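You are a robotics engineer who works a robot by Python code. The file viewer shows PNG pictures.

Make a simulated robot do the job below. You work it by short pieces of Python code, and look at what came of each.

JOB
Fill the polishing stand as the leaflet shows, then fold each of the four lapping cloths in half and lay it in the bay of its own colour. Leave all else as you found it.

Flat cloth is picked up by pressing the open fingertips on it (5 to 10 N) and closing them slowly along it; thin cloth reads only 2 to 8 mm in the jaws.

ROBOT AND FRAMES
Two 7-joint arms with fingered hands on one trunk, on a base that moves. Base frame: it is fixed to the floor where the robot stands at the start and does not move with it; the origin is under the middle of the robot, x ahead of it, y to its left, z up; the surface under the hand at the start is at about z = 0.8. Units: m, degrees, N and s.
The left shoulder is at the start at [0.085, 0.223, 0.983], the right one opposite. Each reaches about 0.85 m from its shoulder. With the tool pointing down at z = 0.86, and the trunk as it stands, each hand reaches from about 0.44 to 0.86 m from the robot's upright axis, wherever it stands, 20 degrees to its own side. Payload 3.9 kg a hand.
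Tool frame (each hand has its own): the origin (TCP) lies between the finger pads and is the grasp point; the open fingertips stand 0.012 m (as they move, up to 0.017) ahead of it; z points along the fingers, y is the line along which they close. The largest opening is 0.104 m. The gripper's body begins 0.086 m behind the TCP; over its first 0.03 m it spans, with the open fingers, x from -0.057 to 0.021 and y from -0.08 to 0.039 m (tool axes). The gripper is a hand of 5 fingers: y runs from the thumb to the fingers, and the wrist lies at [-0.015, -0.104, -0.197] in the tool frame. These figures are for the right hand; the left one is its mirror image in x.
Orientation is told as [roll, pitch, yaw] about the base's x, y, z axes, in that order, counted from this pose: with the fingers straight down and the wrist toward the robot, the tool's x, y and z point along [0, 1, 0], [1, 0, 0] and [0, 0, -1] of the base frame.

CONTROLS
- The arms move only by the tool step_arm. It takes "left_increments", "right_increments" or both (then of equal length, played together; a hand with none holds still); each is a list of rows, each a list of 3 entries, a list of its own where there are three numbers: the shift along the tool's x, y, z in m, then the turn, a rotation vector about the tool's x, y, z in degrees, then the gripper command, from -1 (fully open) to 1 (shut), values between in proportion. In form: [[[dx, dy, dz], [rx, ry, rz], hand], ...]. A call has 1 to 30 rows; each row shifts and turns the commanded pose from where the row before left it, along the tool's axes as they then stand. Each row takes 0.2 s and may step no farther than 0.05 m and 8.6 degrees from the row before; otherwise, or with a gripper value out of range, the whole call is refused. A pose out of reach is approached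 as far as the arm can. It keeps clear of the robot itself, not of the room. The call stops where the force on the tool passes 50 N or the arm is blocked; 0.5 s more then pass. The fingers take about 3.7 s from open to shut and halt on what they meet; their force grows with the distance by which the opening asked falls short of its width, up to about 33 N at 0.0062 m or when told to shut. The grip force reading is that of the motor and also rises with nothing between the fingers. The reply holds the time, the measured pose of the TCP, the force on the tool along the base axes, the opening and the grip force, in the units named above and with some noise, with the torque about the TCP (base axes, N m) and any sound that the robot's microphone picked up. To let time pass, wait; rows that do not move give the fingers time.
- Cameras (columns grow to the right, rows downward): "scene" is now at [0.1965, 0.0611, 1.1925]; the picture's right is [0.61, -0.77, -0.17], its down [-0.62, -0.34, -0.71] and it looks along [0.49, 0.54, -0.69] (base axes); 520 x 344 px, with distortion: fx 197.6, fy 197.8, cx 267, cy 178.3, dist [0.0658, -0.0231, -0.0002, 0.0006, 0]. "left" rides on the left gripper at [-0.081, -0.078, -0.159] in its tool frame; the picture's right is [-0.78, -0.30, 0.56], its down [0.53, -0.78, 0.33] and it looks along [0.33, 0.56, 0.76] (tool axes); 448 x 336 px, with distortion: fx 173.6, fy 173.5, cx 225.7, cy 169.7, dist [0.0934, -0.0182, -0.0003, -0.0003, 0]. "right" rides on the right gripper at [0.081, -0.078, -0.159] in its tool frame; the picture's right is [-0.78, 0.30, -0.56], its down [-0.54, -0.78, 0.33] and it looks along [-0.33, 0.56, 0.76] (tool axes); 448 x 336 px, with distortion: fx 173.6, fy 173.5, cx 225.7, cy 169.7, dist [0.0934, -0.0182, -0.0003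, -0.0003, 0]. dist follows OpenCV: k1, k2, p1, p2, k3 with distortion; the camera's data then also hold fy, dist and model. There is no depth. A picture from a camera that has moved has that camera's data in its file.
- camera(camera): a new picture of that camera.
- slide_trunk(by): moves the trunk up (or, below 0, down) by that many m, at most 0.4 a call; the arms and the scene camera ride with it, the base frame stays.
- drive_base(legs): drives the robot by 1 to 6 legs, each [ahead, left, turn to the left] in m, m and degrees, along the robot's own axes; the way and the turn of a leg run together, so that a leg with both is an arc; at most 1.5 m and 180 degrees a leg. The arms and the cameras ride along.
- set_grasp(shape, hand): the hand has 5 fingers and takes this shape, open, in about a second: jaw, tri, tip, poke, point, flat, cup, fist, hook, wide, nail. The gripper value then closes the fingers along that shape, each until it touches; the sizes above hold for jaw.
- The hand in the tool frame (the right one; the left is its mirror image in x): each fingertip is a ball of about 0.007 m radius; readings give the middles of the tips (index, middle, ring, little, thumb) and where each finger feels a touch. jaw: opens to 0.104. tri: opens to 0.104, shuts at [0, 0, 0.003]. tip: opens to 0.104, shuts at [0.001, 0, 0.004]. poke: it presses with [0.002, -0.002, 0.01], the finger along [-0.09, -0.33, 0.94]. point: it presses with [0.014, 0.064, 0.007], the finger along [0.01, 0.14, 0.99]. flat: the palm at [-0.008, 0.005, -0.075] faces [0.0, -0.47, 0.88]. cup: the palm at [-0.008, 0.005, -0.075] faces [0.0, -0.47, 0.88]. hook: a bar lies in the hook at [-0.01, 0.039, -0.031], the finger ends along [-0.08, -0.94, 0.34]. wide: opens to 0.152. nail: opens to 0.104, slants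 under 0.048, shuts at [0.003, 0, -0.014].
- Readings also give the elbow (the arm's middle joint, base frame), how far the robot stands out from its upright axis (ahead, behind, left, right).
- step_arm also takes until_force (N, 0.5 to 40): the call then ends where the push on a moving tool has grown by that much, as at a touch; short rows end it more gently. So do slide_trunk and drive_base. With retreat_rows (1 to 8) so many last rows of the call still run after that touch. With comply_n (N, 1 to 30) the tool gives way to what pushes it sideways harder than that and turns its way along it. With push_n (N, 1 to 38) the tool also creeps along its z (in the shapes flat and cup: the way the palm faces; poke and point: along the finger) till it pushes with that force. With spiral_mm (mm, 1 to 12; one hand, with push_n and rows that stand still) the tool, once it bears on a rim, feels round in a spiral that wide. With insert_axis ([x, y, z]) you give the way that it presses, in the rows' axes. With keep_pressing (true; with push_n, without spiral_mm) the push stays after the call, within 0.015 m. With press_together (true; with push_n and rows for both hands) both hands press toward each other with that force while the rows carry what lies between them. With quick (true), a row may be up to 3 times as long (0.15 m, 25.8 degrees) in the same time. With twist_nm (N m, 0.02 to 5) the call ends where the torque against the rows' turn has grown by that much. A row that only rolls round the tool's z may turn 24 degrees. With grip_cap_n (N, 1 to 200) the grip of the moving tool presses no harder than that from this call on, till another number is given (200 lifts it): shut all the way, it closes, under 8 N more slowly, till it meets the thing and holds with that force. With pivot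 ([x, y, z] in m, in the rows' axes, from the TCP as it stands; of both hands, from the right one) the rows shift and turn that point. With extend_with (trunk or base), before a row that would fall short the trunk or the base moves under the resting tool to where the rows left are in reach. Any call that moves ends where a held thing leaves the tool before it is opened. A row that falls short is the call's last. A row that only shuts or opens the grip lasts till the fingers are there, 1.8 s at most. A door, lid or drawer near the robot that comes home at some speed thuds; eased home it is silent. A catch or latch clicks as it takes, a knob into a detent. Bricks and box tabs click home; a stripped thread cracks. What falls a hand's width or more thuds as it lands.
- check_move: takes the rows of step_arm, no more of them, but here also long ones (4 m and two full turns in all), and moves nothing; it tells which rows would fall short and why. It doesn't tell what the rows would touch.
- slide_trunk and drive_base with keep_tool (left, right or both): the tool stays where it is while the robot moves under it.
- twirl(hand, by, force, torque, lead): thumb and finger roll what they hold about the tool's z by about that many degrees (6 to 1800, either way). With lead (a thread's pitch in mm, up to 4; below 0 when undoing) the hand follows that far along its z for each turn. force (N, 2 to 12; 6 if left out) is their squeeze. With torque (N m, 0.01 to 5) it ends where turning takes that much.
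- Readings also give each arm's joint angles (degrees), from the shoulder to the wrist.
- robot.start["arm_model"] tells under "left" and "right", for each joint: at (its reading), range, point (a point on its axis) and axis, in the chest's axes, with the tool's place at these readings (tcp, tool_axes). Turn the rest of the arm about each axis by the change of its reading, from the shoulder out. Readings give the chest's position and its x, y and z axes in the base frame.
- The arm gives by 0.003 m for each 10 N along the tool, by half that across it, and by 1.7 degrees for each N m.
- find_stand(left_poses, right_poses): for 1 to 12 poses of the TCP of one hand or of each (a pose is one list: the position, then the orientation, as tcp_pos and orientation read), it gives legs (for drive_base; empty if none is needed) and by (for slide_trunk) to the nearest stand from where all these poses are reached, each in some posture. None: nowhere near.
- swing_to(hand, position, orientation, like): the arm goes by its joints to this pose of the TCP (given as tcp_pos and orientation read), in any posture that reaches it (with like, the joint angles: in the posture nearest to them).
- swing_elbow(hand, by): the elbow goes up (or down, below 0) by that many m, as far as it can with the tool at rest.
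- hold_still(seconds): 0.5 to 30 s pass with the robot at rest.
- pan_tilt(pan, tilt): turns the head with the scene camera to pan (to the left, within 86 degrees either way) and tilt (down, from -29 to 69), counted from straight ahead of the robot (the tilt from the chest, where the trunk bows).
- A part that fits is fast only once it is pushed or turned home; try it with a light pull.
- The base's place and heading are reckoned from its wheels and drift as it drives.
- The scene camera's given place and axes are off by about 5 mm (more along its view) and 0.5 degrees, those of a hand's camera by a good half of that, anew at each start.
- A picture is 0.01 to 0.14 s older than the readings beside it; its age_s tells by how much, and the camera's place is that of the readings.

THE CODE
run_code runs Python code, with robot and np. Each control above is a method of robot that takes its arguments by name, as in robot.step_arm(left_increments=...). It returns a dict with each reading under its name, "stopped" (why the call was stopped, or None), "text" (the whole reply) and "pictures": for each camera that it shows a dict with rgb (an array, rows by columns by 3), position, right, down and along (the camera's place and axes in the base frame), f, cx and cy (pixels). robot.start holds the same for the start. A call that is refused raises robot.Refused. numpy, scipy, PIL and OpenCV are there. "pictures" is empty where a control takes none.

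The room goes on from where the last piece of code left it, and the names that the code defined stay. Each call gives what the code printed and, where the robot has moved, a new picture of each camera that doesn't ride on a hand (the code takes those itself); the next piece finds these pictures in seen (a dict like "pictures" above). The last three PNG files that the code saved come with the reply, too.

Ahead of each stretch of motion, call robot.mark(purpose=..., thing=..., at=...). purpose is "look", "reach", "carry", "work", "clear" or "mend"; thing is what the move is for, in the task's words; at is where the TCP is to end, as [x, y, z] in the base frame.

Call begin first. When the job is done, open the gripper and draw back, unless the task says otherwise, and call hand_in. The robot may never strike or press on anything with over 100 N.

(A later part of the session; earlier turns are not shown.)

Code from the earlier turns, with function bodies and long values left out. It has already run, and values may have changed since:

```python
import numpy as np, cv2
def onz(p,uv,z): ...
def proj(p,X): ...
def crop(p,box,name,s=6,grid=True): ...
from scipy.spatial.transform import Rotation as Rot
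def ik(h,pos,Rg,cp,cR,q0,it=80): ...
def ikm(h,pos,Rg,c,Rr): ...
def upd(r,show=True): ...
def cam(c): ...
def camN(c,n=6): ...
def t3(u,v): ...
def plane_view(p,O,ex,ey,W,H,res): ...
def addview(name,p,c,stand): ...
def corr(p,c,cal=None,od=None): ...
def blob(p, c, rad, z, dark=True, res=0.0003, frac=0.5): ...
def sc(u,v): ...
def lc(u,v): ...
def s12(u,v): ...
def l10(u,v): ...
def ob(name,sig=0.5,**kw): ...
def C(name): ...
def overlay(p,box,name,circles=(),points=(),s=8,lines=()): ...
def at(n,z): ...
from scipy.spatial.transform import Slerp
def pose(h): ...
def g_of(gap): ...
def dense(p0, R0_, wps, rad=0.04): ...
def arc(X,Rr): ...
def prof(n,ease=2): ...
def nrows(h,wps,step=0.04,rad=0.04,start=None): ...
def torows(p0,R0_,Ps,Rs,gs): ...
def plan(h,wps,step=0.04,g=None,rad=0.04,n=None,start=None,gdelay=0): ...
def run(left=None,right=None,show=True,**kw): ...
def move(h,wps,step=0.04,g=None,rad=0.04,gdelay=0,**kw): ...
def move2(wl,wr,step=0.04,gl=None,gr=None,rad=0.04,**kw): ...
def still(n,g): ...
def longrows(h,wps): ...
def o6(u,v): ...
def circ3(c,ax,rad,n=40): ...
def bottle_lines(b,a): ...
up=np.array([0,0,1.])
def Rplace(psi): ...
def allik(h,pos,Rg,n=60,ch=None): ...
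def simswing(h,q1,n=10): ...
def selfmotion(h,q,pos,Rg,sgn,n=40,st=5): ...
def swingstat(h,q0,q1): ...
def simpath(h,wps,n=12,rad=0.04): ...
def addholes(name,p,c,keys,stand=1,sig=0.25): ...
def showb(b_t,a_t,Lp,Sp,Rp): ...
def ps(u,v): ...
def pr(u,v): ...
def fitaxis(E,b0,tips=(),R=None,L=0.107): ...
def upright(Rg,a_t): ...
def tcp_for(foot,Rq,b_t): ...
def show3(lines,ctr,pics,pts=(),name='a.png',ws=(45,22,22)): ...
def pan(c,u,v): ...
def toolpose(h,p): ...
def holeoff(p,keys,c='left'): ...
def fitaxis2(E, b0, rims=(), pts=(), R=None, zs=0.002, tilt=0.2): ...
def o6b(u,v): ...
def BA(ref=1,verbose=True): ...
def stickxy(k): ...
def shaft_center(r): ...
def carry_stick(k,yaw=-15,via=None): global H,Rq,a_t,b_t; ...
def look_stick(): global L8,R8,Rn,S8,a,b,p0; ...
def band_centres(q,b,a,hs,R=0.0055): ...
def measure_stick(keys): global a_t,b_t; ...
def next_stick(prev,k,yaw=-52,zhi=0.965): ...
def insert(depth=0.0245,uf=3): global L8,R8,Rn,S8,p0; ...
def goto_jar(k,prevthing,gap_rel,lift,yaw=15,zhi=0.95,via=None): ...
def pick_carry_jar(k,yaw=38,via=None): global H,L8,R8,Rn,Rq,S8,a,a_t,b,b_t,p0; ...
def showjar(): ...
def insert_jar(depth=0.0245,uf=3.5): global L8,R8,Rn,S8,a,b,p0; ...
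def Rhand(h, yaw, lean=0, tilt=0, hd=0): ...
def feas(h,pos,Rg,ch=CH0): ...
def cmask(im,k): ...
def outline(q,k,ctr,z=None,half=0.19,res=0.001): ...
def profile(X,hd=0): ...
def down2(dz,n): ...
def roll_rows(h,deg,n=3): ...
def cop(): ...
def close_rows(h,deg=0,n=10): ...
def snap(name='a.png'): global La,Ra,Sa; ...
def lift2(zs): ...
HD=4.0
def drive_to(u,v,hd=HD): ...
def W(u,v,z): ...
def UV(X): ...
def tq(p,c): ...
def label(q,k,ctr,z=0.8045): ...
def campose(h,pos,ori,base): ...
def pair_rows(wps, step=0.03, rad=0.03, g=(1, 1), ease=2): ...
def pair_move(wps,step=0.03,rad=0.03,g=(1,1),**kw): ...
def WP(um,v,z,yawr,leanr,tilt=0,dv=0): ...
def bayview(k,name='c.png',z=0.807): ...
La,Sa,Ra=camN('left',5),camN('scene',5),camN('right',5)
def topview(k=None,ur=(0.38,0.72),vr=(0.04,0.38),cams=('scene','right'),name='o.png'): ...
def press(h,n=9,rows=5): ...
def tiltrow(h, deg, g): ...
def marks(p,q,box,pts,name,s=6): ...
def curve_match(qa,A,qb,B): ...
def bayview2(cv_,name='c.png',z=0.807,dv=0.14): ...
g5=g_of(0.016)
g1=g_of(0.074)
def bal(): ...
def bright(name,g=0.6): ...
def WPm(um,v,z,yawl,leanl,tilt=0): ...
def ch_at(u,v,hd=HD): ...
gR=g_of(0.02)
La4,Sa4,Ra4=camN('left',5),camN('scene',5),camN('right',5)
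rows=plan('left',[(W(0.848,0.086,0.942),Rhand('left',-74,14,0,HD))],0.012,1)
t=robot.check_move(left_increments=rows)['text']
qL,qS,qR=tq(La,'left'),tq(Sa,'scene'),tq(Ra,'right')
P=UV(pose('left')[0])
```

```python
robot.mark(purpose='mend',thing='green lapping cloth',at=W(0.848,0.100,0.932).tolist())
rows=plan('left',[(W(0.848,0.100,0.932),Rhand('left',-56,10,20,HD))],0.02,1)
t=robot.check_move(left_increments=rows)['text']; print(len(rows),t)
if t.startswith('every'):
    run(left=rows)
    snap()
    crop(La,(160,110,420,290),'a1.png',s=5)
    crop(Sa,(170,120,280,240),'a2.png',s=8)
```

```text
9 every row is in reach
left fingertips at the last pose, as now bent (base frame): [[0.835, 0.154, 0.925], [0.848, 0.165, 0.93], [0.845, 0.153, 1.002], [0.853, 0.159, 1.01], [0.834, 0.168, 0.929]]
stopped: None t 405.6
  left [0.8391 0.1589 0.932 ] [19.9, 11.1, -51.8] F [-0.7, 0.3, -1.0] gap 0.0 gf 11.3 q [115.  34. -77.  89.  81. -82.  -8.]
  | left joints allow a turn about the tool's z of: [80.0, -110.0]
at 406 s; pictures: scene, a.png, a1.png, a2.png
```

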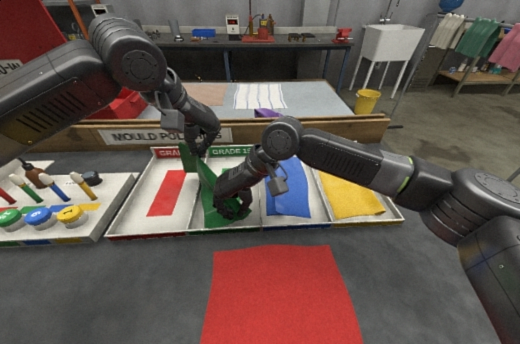

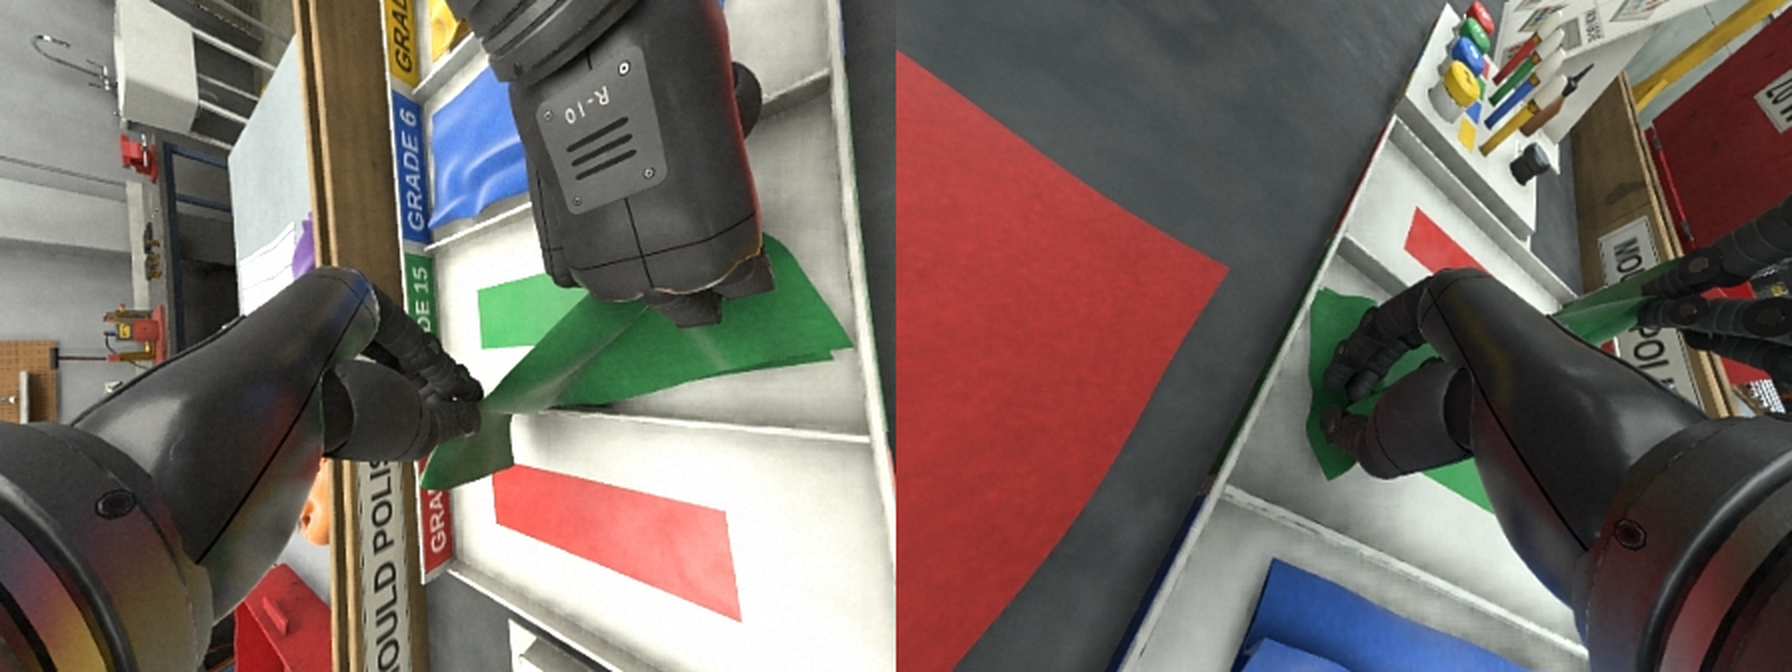

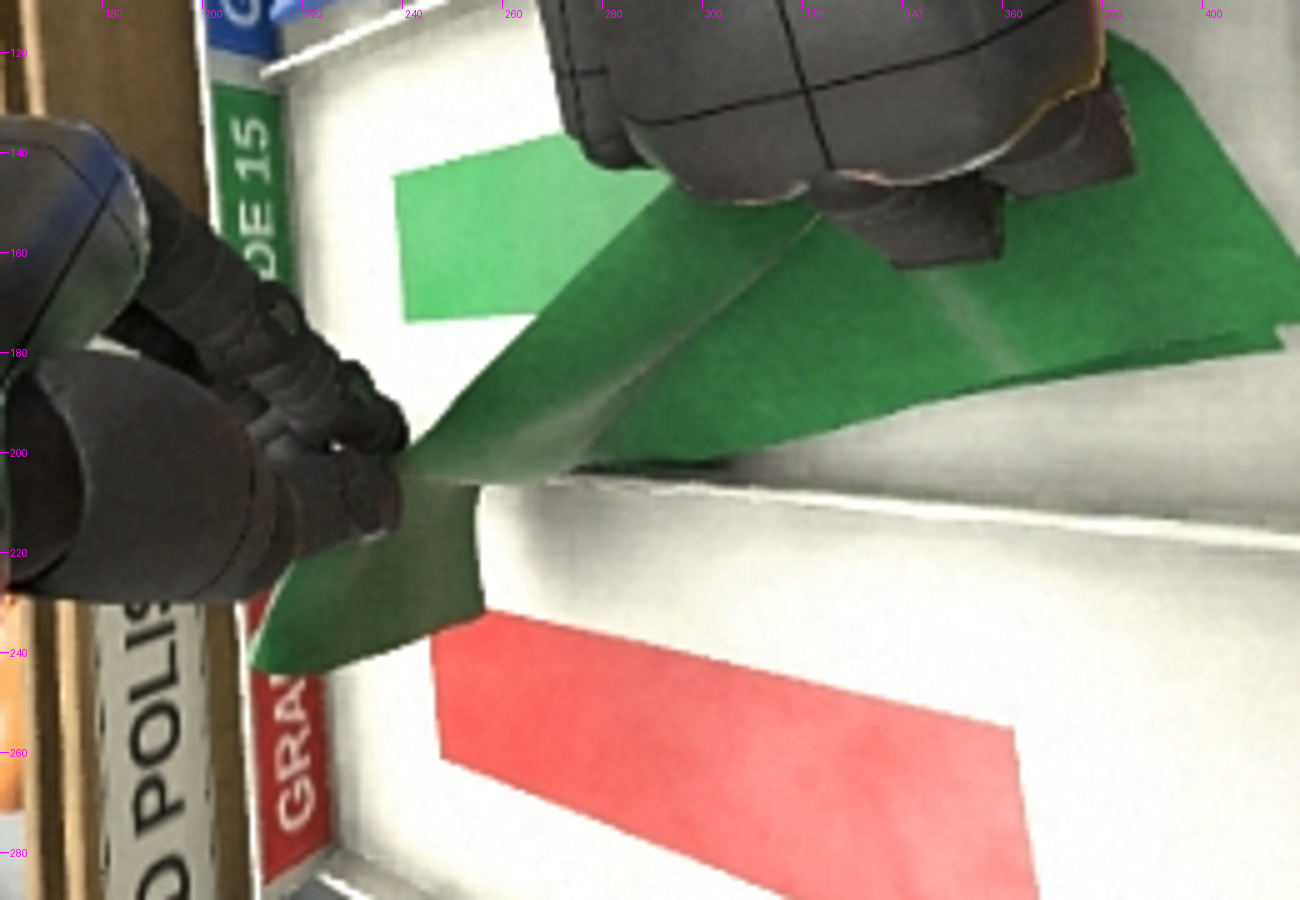

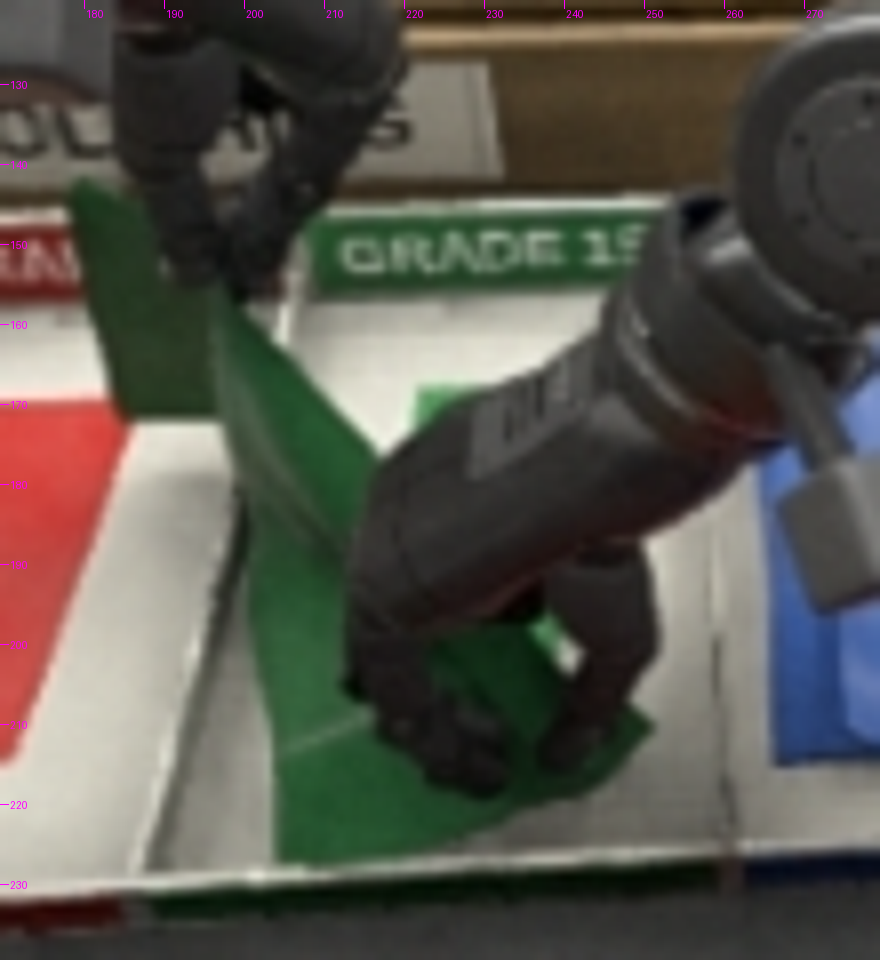

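```python
robot.mark(purpose='mend',thing='green lapping cloth',at=W(0.933,0.0,0.827).tolist())
wps=[(W(0.874,0.088,0.905),Rhand('left',-60,9,19,HD)),(W(0.905,0.058,0.870),Rhand('left',-71,5,17,HD)),(W(0.925,0.027,0.843),Rhand('left',-82,2,15,HD)),(W(0.933,0.0,0.827),Rhand('left',-88,0,13,HD))]
rows=plan('left',wps,0.02,1,rad=0.02)
t=robot.check_move(left_increments=rows)['text']; print(len(rows),t)
if t.startswith('every'):
    run(left=rows)
    snap(); bayview2(0.04)
```

```text
12 left hand would fall short: row 11, 12 (row 11: the arm is stretched; short by 0.008 m and 2.0 degrees; the last pose is in reach with the trunk moved by -0.05 m; with extend_with the robot looks for a place from which the rows are in reach)
left fingertips at the last pose, as now bent (base frame): [[0.922, 0.063, 0.822], [0.94, 0.066, 0.821], [0.956, 0.057, 0.892], [0.967, 0.059, 0.896], [0.929, 0.075, 0.823]]
at 406 s; pictures: scene
```

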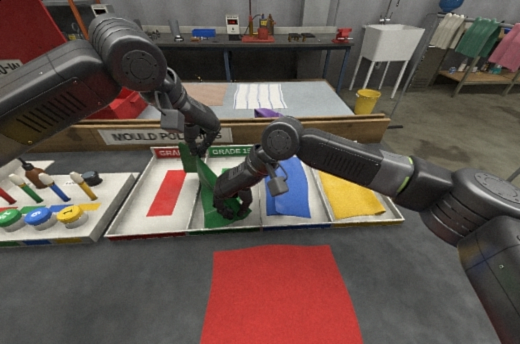

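```python
for yw,ln,tl in ((-84,7,12),(-84,9,10),(-82,10,10)):
    wps=[(W(0.874,0.088,0.905),Rhand('left',-60,10,19,HD)),(W(0.905,0.058,0.870),Rhand('left',-70,10,16,HD)),(W(0.925,0.027,0.843),Rhand('left',-79,ln+1,13,HD)),(W(0.933,0.0,0.827),Rhand('left',yw,ln,tl,HD))]
    rows=plan('left',wps,0.02,1,rad=0.02)
    t=robot.check_move(left_increments=rows)['text']; print(yw,ln,tl,len(rows),t)
    if t.startswith('every'): break
if t.startswith('every'):
    run(left=rows)
    snap(); bayview2(0.04)
```

```text
-84 7 12 11 every row is in reach
left fingertips at the last pose, as now bent (base frame): [[0.923, 0.063, 0.821], [0.94, 0.067, 0.823], [0.947, 0.059, 0.895], [0.958, 0.061, 0.901], [0.929, 0.075, 0.823]]
stopped: None t 409.3
  left [0.9299 0.0651 0.8261] [8.1, 11.4, -80.0] F [-0.6, 0.7, -0.6] gap 0.0 gf 12.4 q [105.   5. -73.  37.  92. -79. -56.]
  | left joints allow a turn about the tool's z of: [10.0, -70.0]
at 409 s; pictures: scene, a.png, t.png, c.png
```

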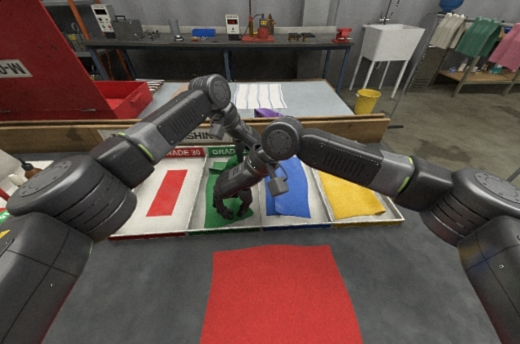

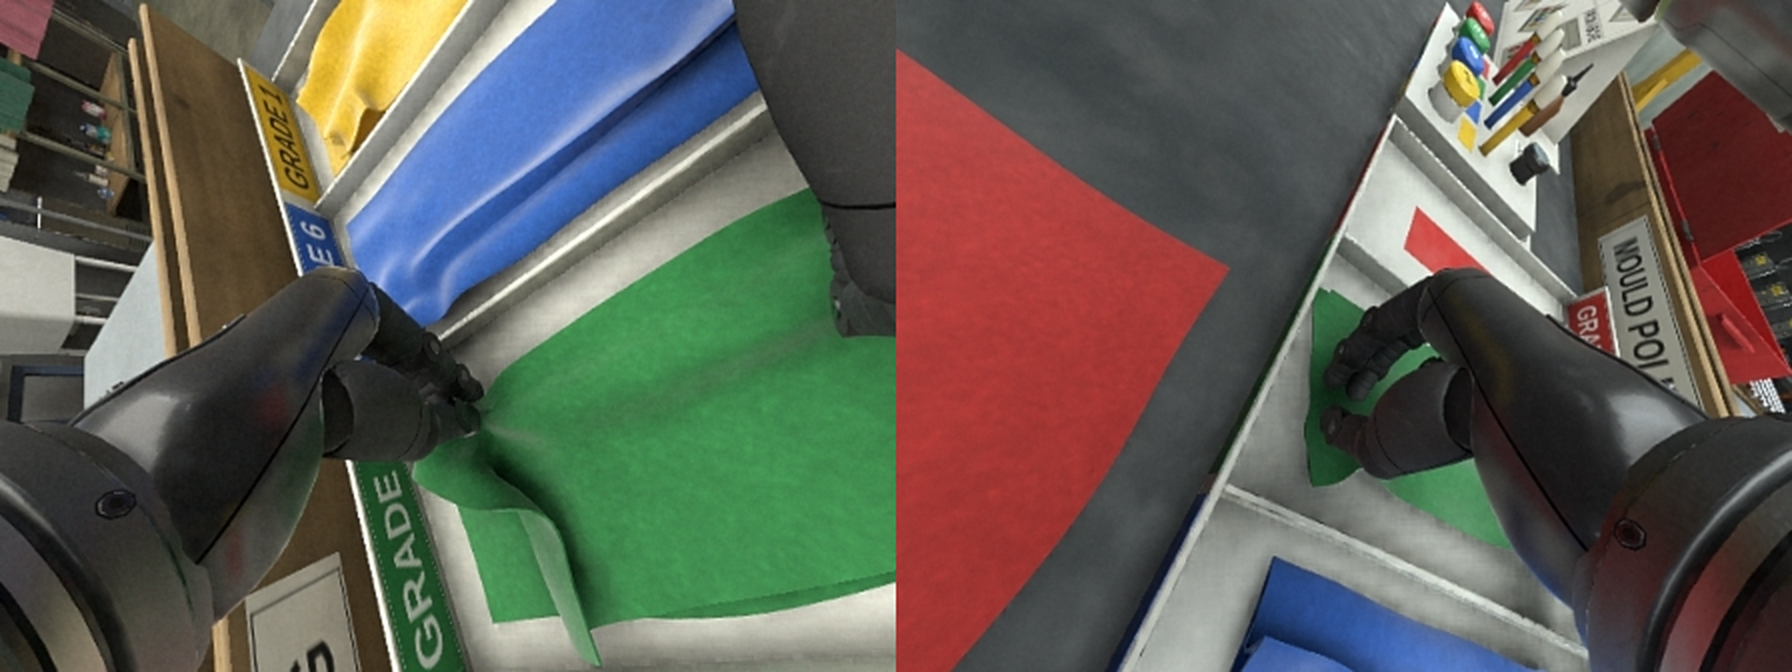

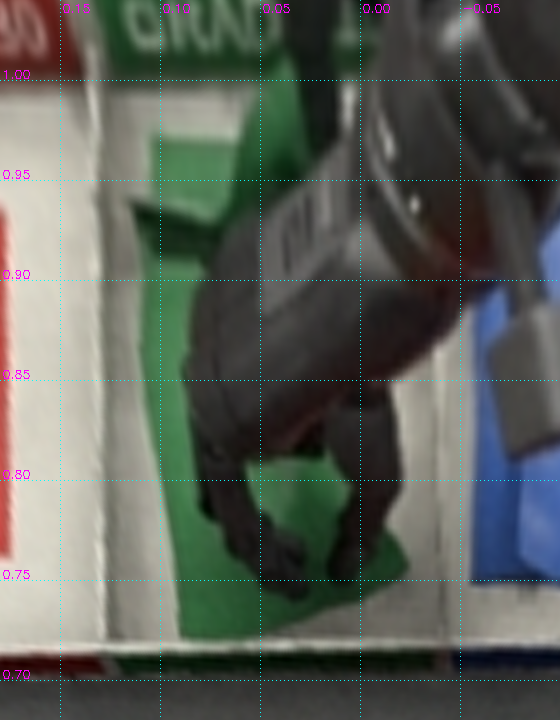

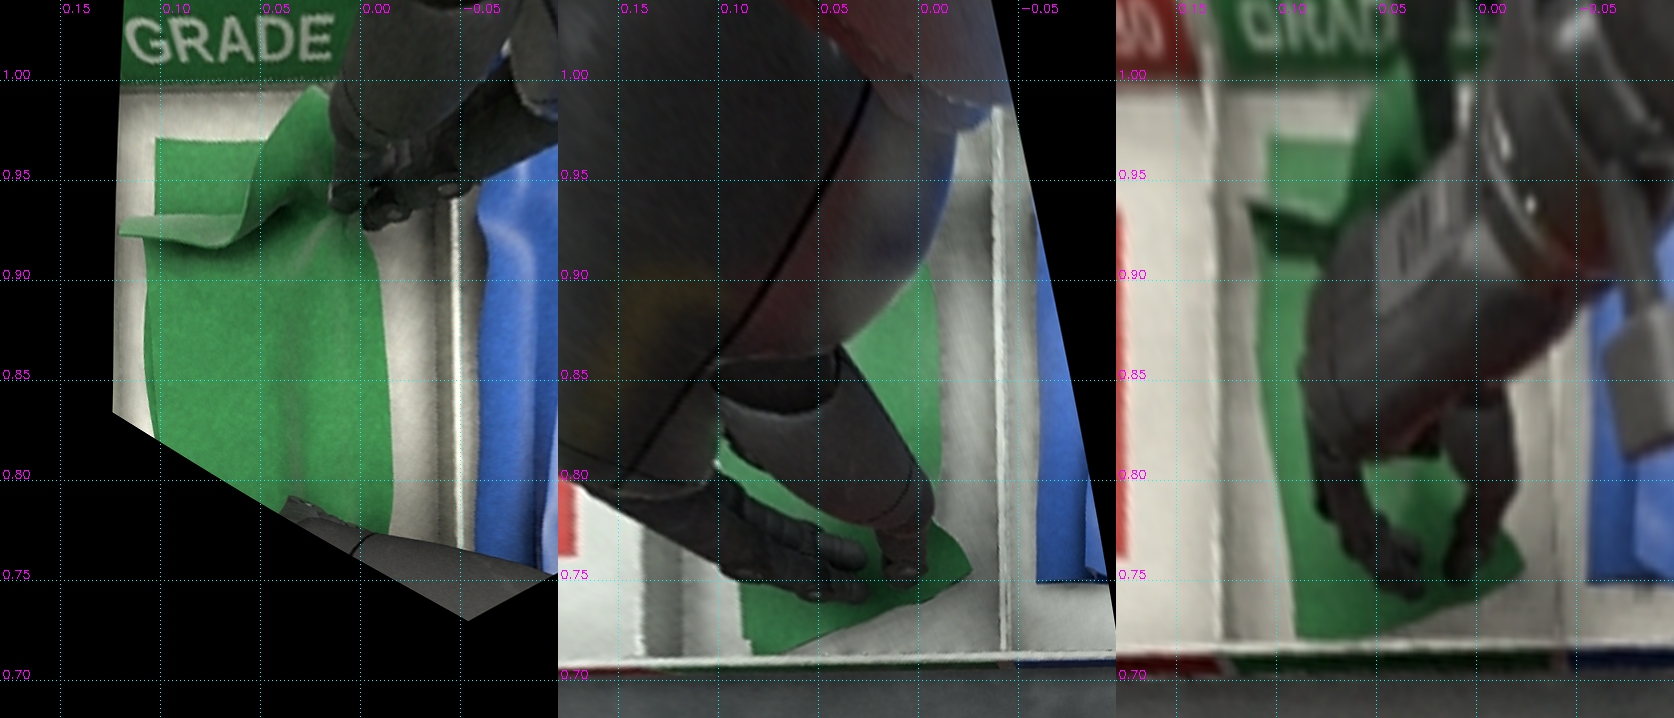

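```python
La,Sa=camN('left',5),camN('scene',5); qL,qS=tq(La,'left'),tq(Sa,'scene')
crop(La,(190,170,330,336),'a1.png',s=6)
crop(Sa,(195,140,255,190),'a2.png',s=14)
for nm,px in (('top corner',(298,332)),('edge bend',(270,256)),('fold end',(207,232))):
    print(nm)
    for z in (0.807,0.815,0.822,0.83,0.84,0.85):
        X=onz(qL,px,z); print('   ',X.round(3),'S',np.ravel(proj(qS,X[None])).round(1))
```

```text
top corner
    [0.925 0.121 0.807] S [205.8 171. ]
    [0.92  0.117 0.815] S [206.3 169.8]
    [0.916 0.113 0.822] S [206.7 168.9]
    [0.912 0.109 0.83 ] S [207.3 167.7]
    [0.906 0.105 0.84 ] S [208.  166.2]
    [0.901 0.1   0.85 ] S [208.7 164.6]
edge bend
    [0.921 0.063 0.807] S [224.7 171.2]
    [0.917 0.062 0.815] S [224.6 170.1]
    [0.913 0.061 0.822] S [224.5 169.1]
    [0.909 0.059 0.83 ] S [224.4 167.9]
    [0.903 0.058 0.84 ] S [224.3 166.4]
    [0.898 0.056 0.85 ] S [224.2 164.8]
fold end
    [0.992 0.017 0.807] S [240.7 157.1]
    [0.985 0.018 0.815] S [240.1 156.5]
    [0.978 0.019 0.822] S [239.6 156. ]
    [0.97 0.02 0.83] S [239.  155.3]
    [0.961 0.021 0.84 ] S [238.2 154.5]
    [0.951 0.022 0.85 ] S [237.4 153.6]
at 409 s; pictures: a1.png, a2.png
```

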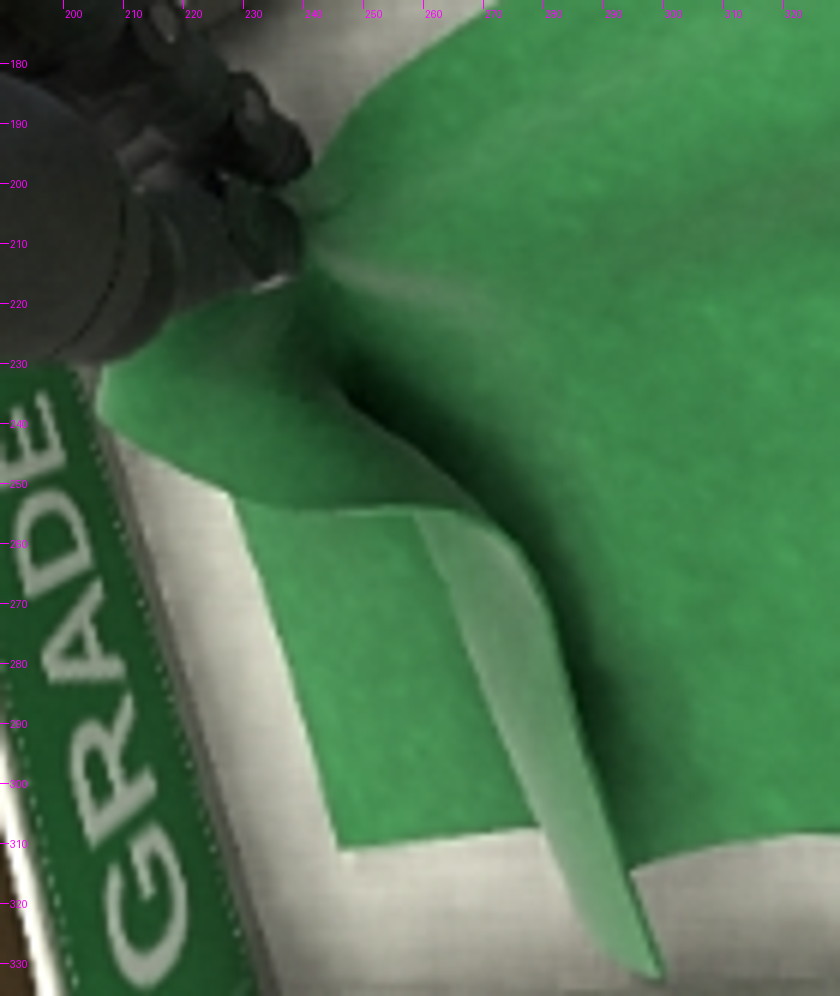

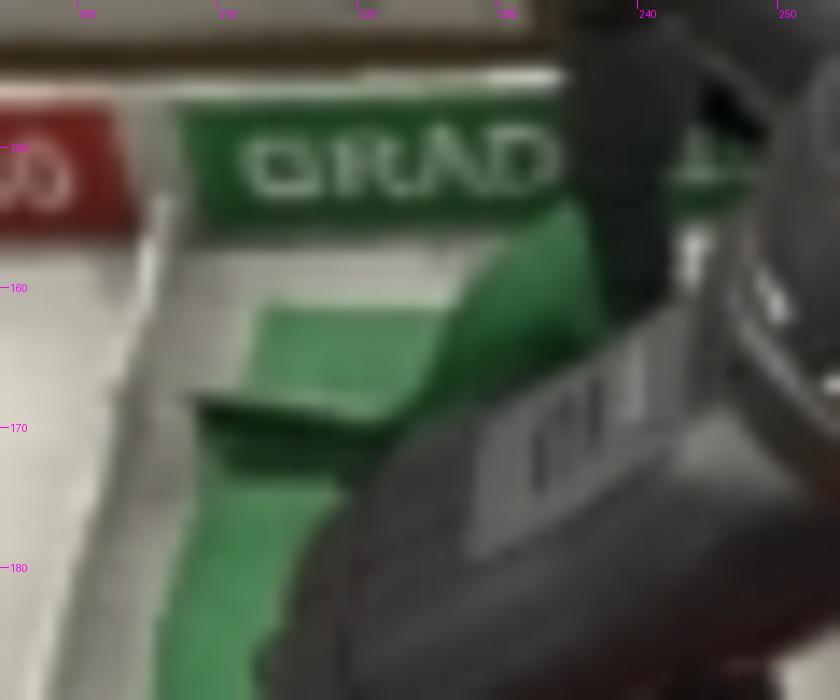

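```python
robot.mark(purpose='mend',thing='green lapping cloth',at=W(0.937,-0.017,0.828).tolist())
for yw,ln,tl in ((-94,9,12),(-94,12,10),(-92,14,8),(-90,14,6),(-88,16,6)):
    rows=plan('left',[(W(0.937,-0.017,0.828),Rhand('left',yw,ln,tl,HD))],0.014,1)
    t=robot.check_move(left_increments=rows)['text']; print(yw,ln,tl,len(rows),t)
    if t.startswith('every'): break
if t.startswith('every'):
    run(left=rows)
    snap(); bayview2(0.04)
```

```text
-94 9 12 6 every row is in reach
left fingertips at the last pose, as now bent (base frame): [[0.928, 0.048, 0.823], [0.946, 0.048, 0.825], [0.951, 0.038, 0.897], [0.962, 0.038, 0.903], [0.936, 0.058, 0.826]]
stopped: None t 411.1
  left [0.9374 0.0477 0.8285] [8.1, 12.5, -90.0] F [-1.3, 0.6, -0.7] gap 0.0 gf 12.5 q [108.  -8. -71.  12.  94. -84. -78.]
  | left joints allow a turn about the tool's z of: [0.0, 0.0]
at 411 s; pictures: scene, a.png, t.png, c.png
```

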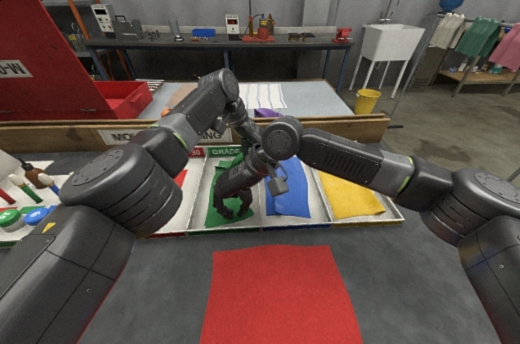

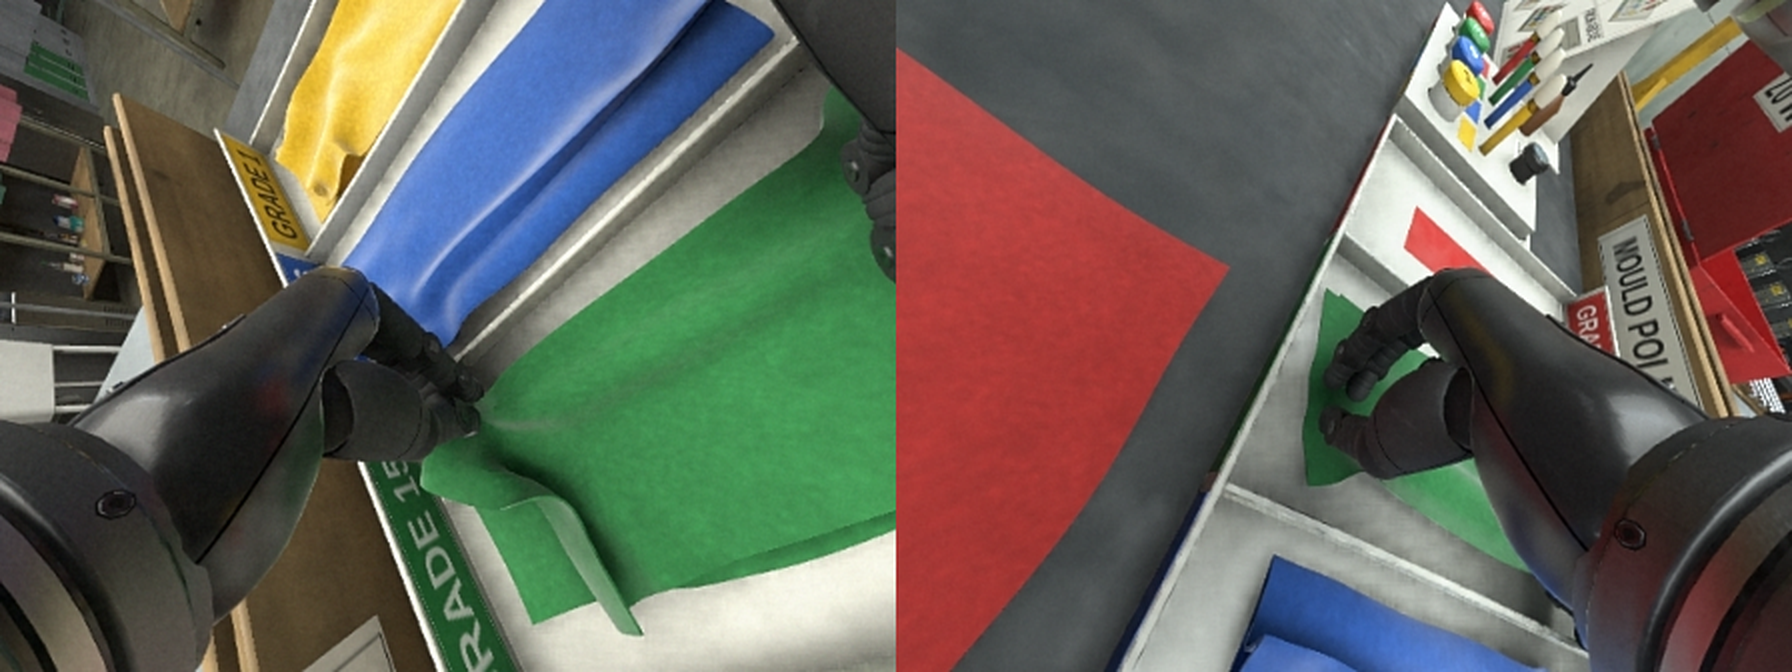

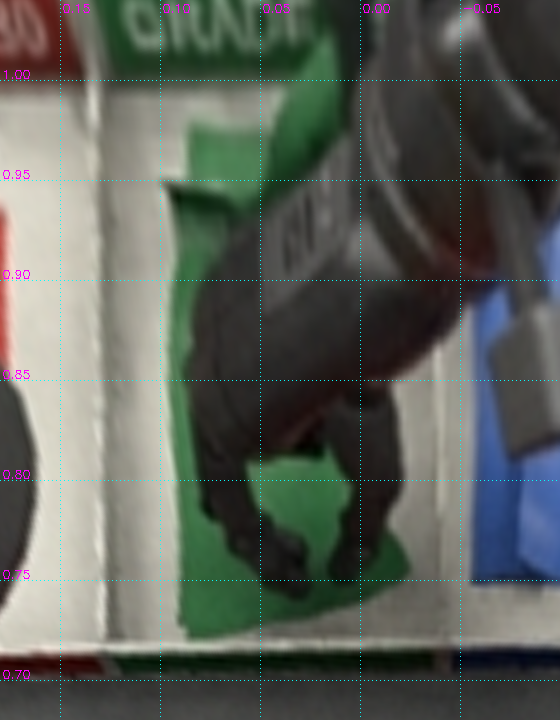

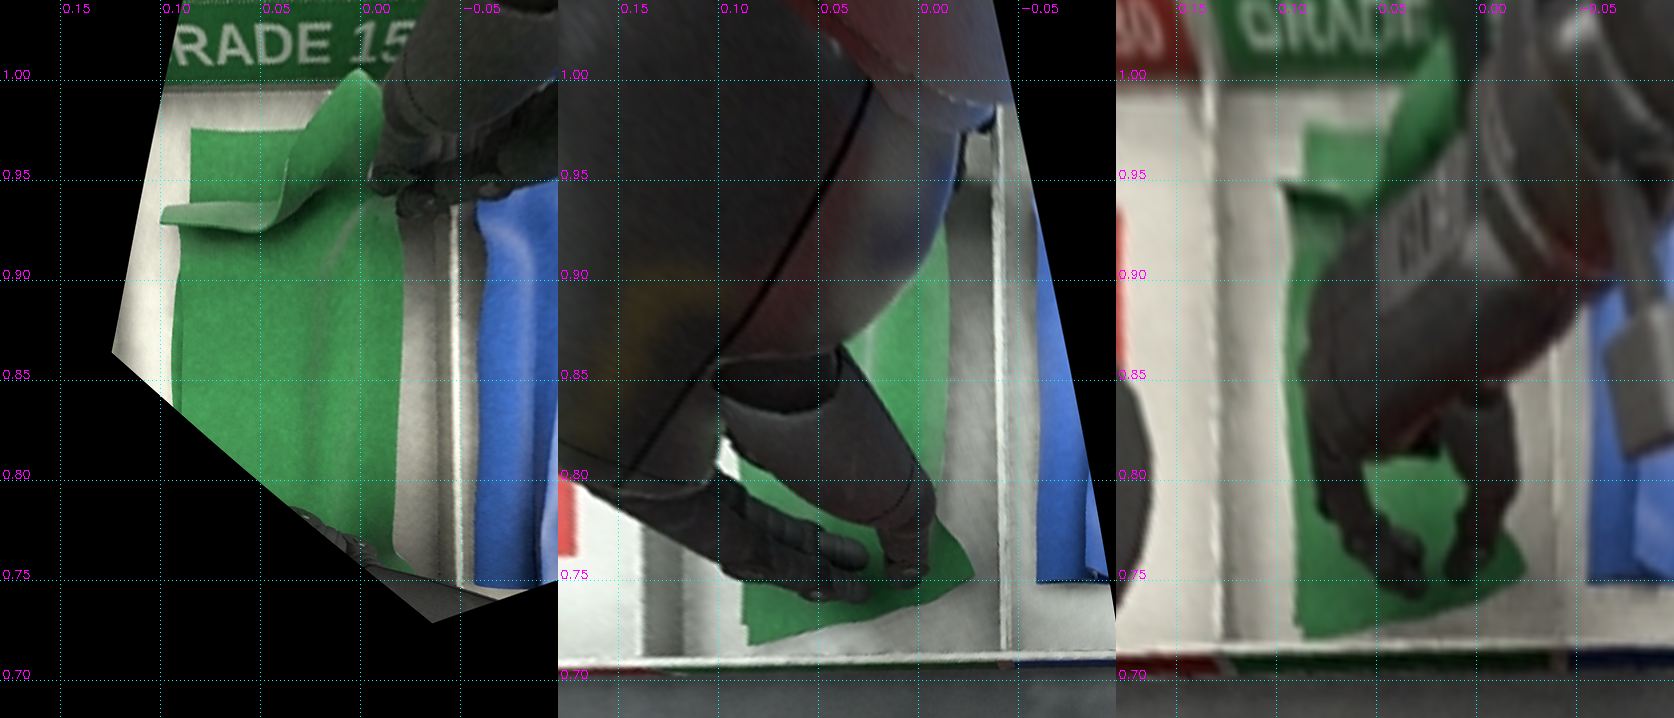

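```python
robot.mark(purpose='clear',thing='green lapping cloth',at=W(0.915,0.005,0.875).tolist())
p0,Rn=pose('left')
Ps=[p0+W(0,0.002,0.005)]*2+[W(0.937,-0.015,0.842),W(0.933,-0.013,0.856),W(0.925,-0.005,0.868),W(0.915,0.005,0.875)]
R2=Rhand('left',-86,10,6,HD); sl=Slerp([0,1],Rot.from_matrix([Rn,R2]))
Rs=[Rn,Rn,Rn]+list(sl([0.25,0.65,1]).as_matrix())
rows=torows(p0,Rn,Ps,Rs,[1,g5,g5,g5,g5,g5]); rows[1]=[[0,0,0],[0,0,0],g5]
t=robot.check_move(left_increments=rows)['text']; print(t)
if t.startswith('every'):
    run(left=rows); snap(); bayview2(0.04)
```

```text
every row is in reach
left fingertips at the last pose, as now bent (base frame): [[0.904, 0.067, 0.869], [0.922, 0.07, 0.872], [0.924, 0.07, 0.944], [0.934, 0.072, 0.951], [0.91, 0.079, 0.871]]
stopped: None t 413.7
  left [0.9109 0.0701 0.8751] [10.4, 5.4, -82.2] F [0.1, 0.5, -0.7] gap 0.0166 gf 0.1 q [107.  14. -72.  52.  98. -78. -52.]
  | left joints allow a turn about the tool's z of: [20.0, -90.0]
at 414 s; pictures: scene, a.png, t.png, c.png
```

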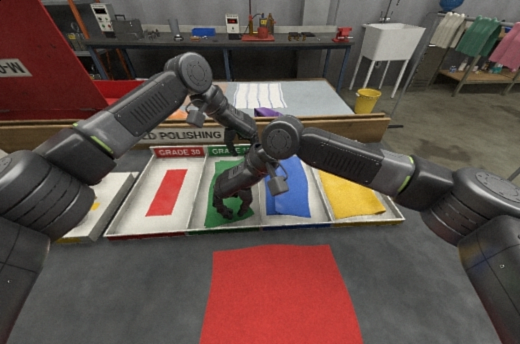

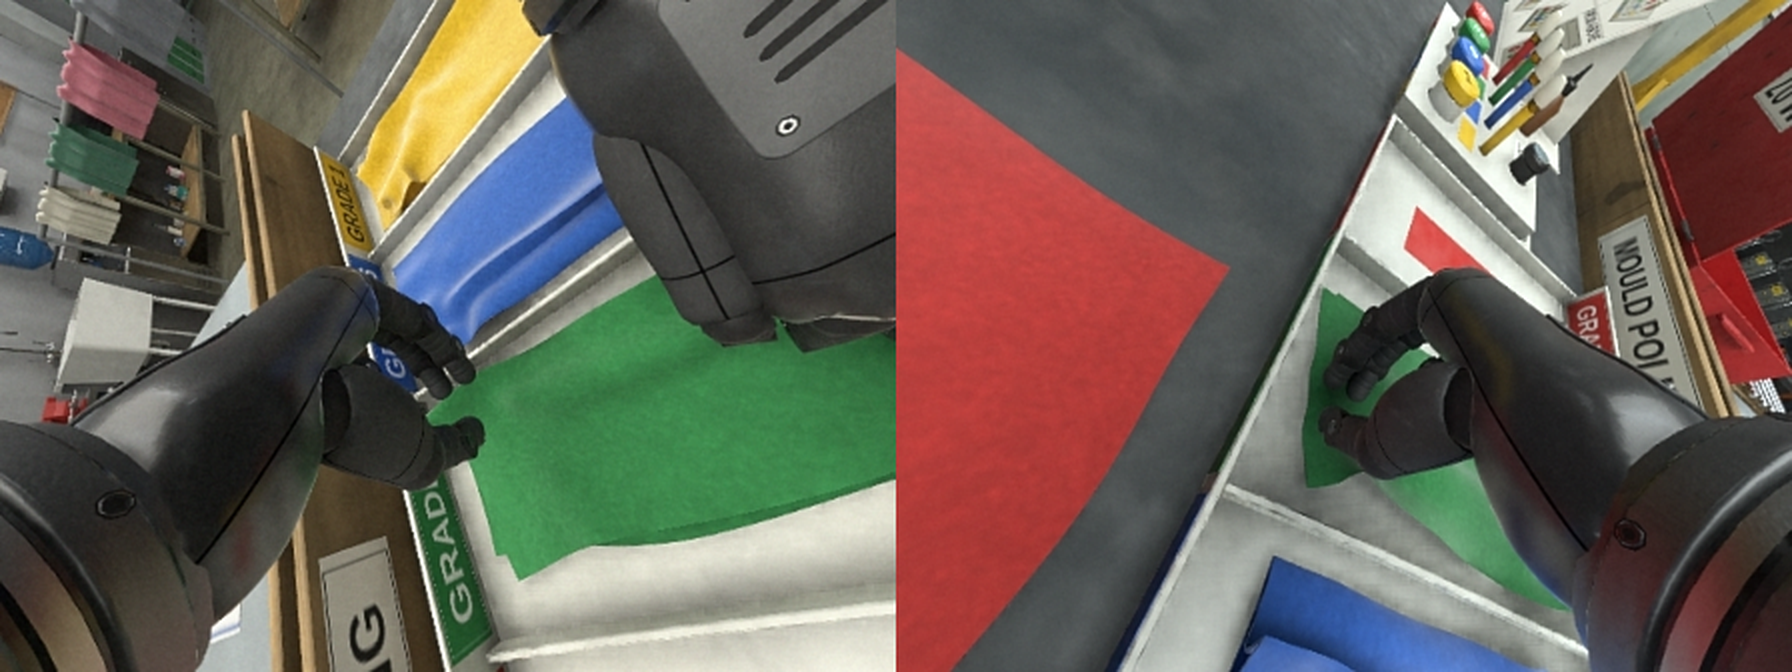

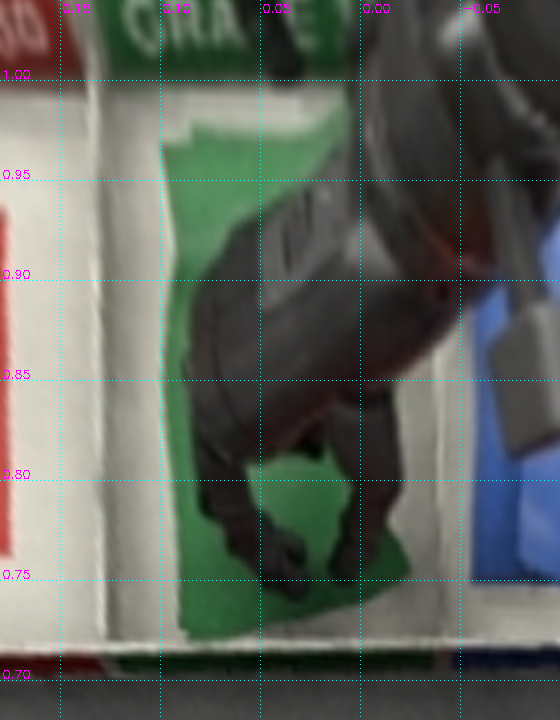

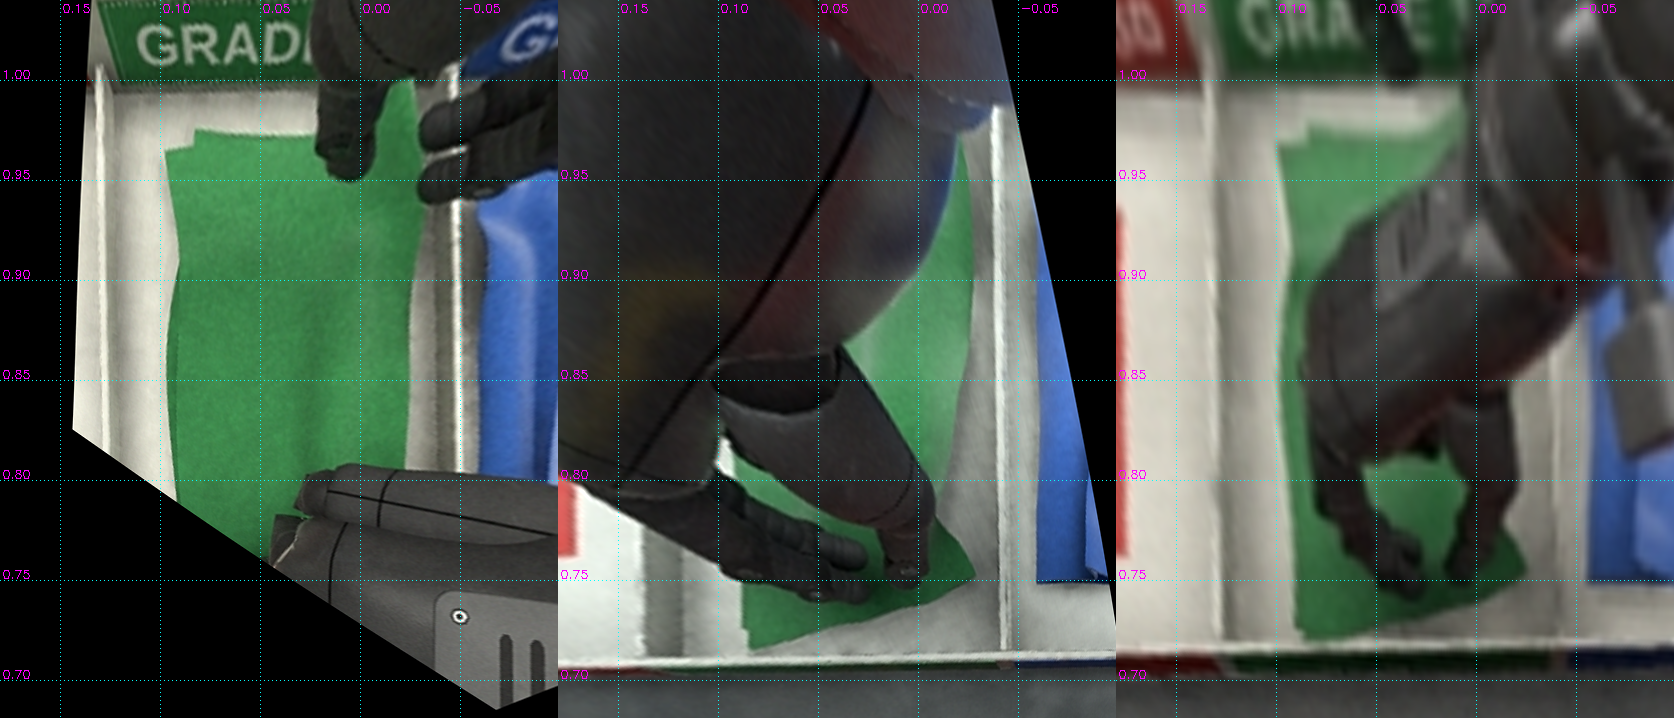

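```python
robot.mark(purpose='clear',thing='green lapping cloth',at=W(0.70,-0.04,0.925).tolist())
pR,RR_=pose('right'); pL,RL_=pose('left')
wps=[(pL+up*0.02,RL_,pR+up*0.035,RR_),
     (W(0.88,-0.04,0.925),Rhand('left',-86,6,2,HD),W(0.70,-0.04,0.925),Rhand('right',90,0,0,HD))]
rl,rr=pair_rows(wps,0.03,0.02,(g1,g1))
for i in range(2): rr[i][2]=gR; rl[i][2]=g5
t=robot.check_move(left_increments=rl,right_increments=rr)['text']; print(len(rl),t)
if t.startswith('every'):
    run(left=rl,right=rr); snap(); bayview2(0.04)
```

```text
7 every row is in reach
left fingertips at the last pose, as now bent (base frame): [[0.875, 0.005, 0.92], [0.892, 0.007, 0.921], [0.899, 0.029, 0.983], [0.91, 0.031, 0.991], [0.879, 0.037, 0.922]]
right fingertips at the last pose, as now bent (base frame): [[0.692, 0.021, 0.92], [0.709, 0.023, 0.92], [0.726, 0.004, 0.98], [0.737, 0.004, 0.986], [0.701, -0.002, 0.921]]
stopped: None t 415.6
  left [0.8802 0.021  0.9251] [6.2, 1.4, -82.0] F [0.4, 0.6, -0.5] gap 0.0747 gf 0.1 q [110.  11. -68.  54. 100. -81. -44.]
  right [0.7005 0.0088 0.9232] [0.0, 0.2, 93.9] F [0.3, 0.1, 0.0] gap 0.0733 gf 0.2 q [109.  30. -71. 101. 109. -75. -18.]
  | left joints allow a turn about the tool's z of: [20.0, -100.0]
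  | right joints allow a turn about the tool's z of: [210.0, -140.0]
at 416 s; pictures: scene, a.png, t.png, c.png
```

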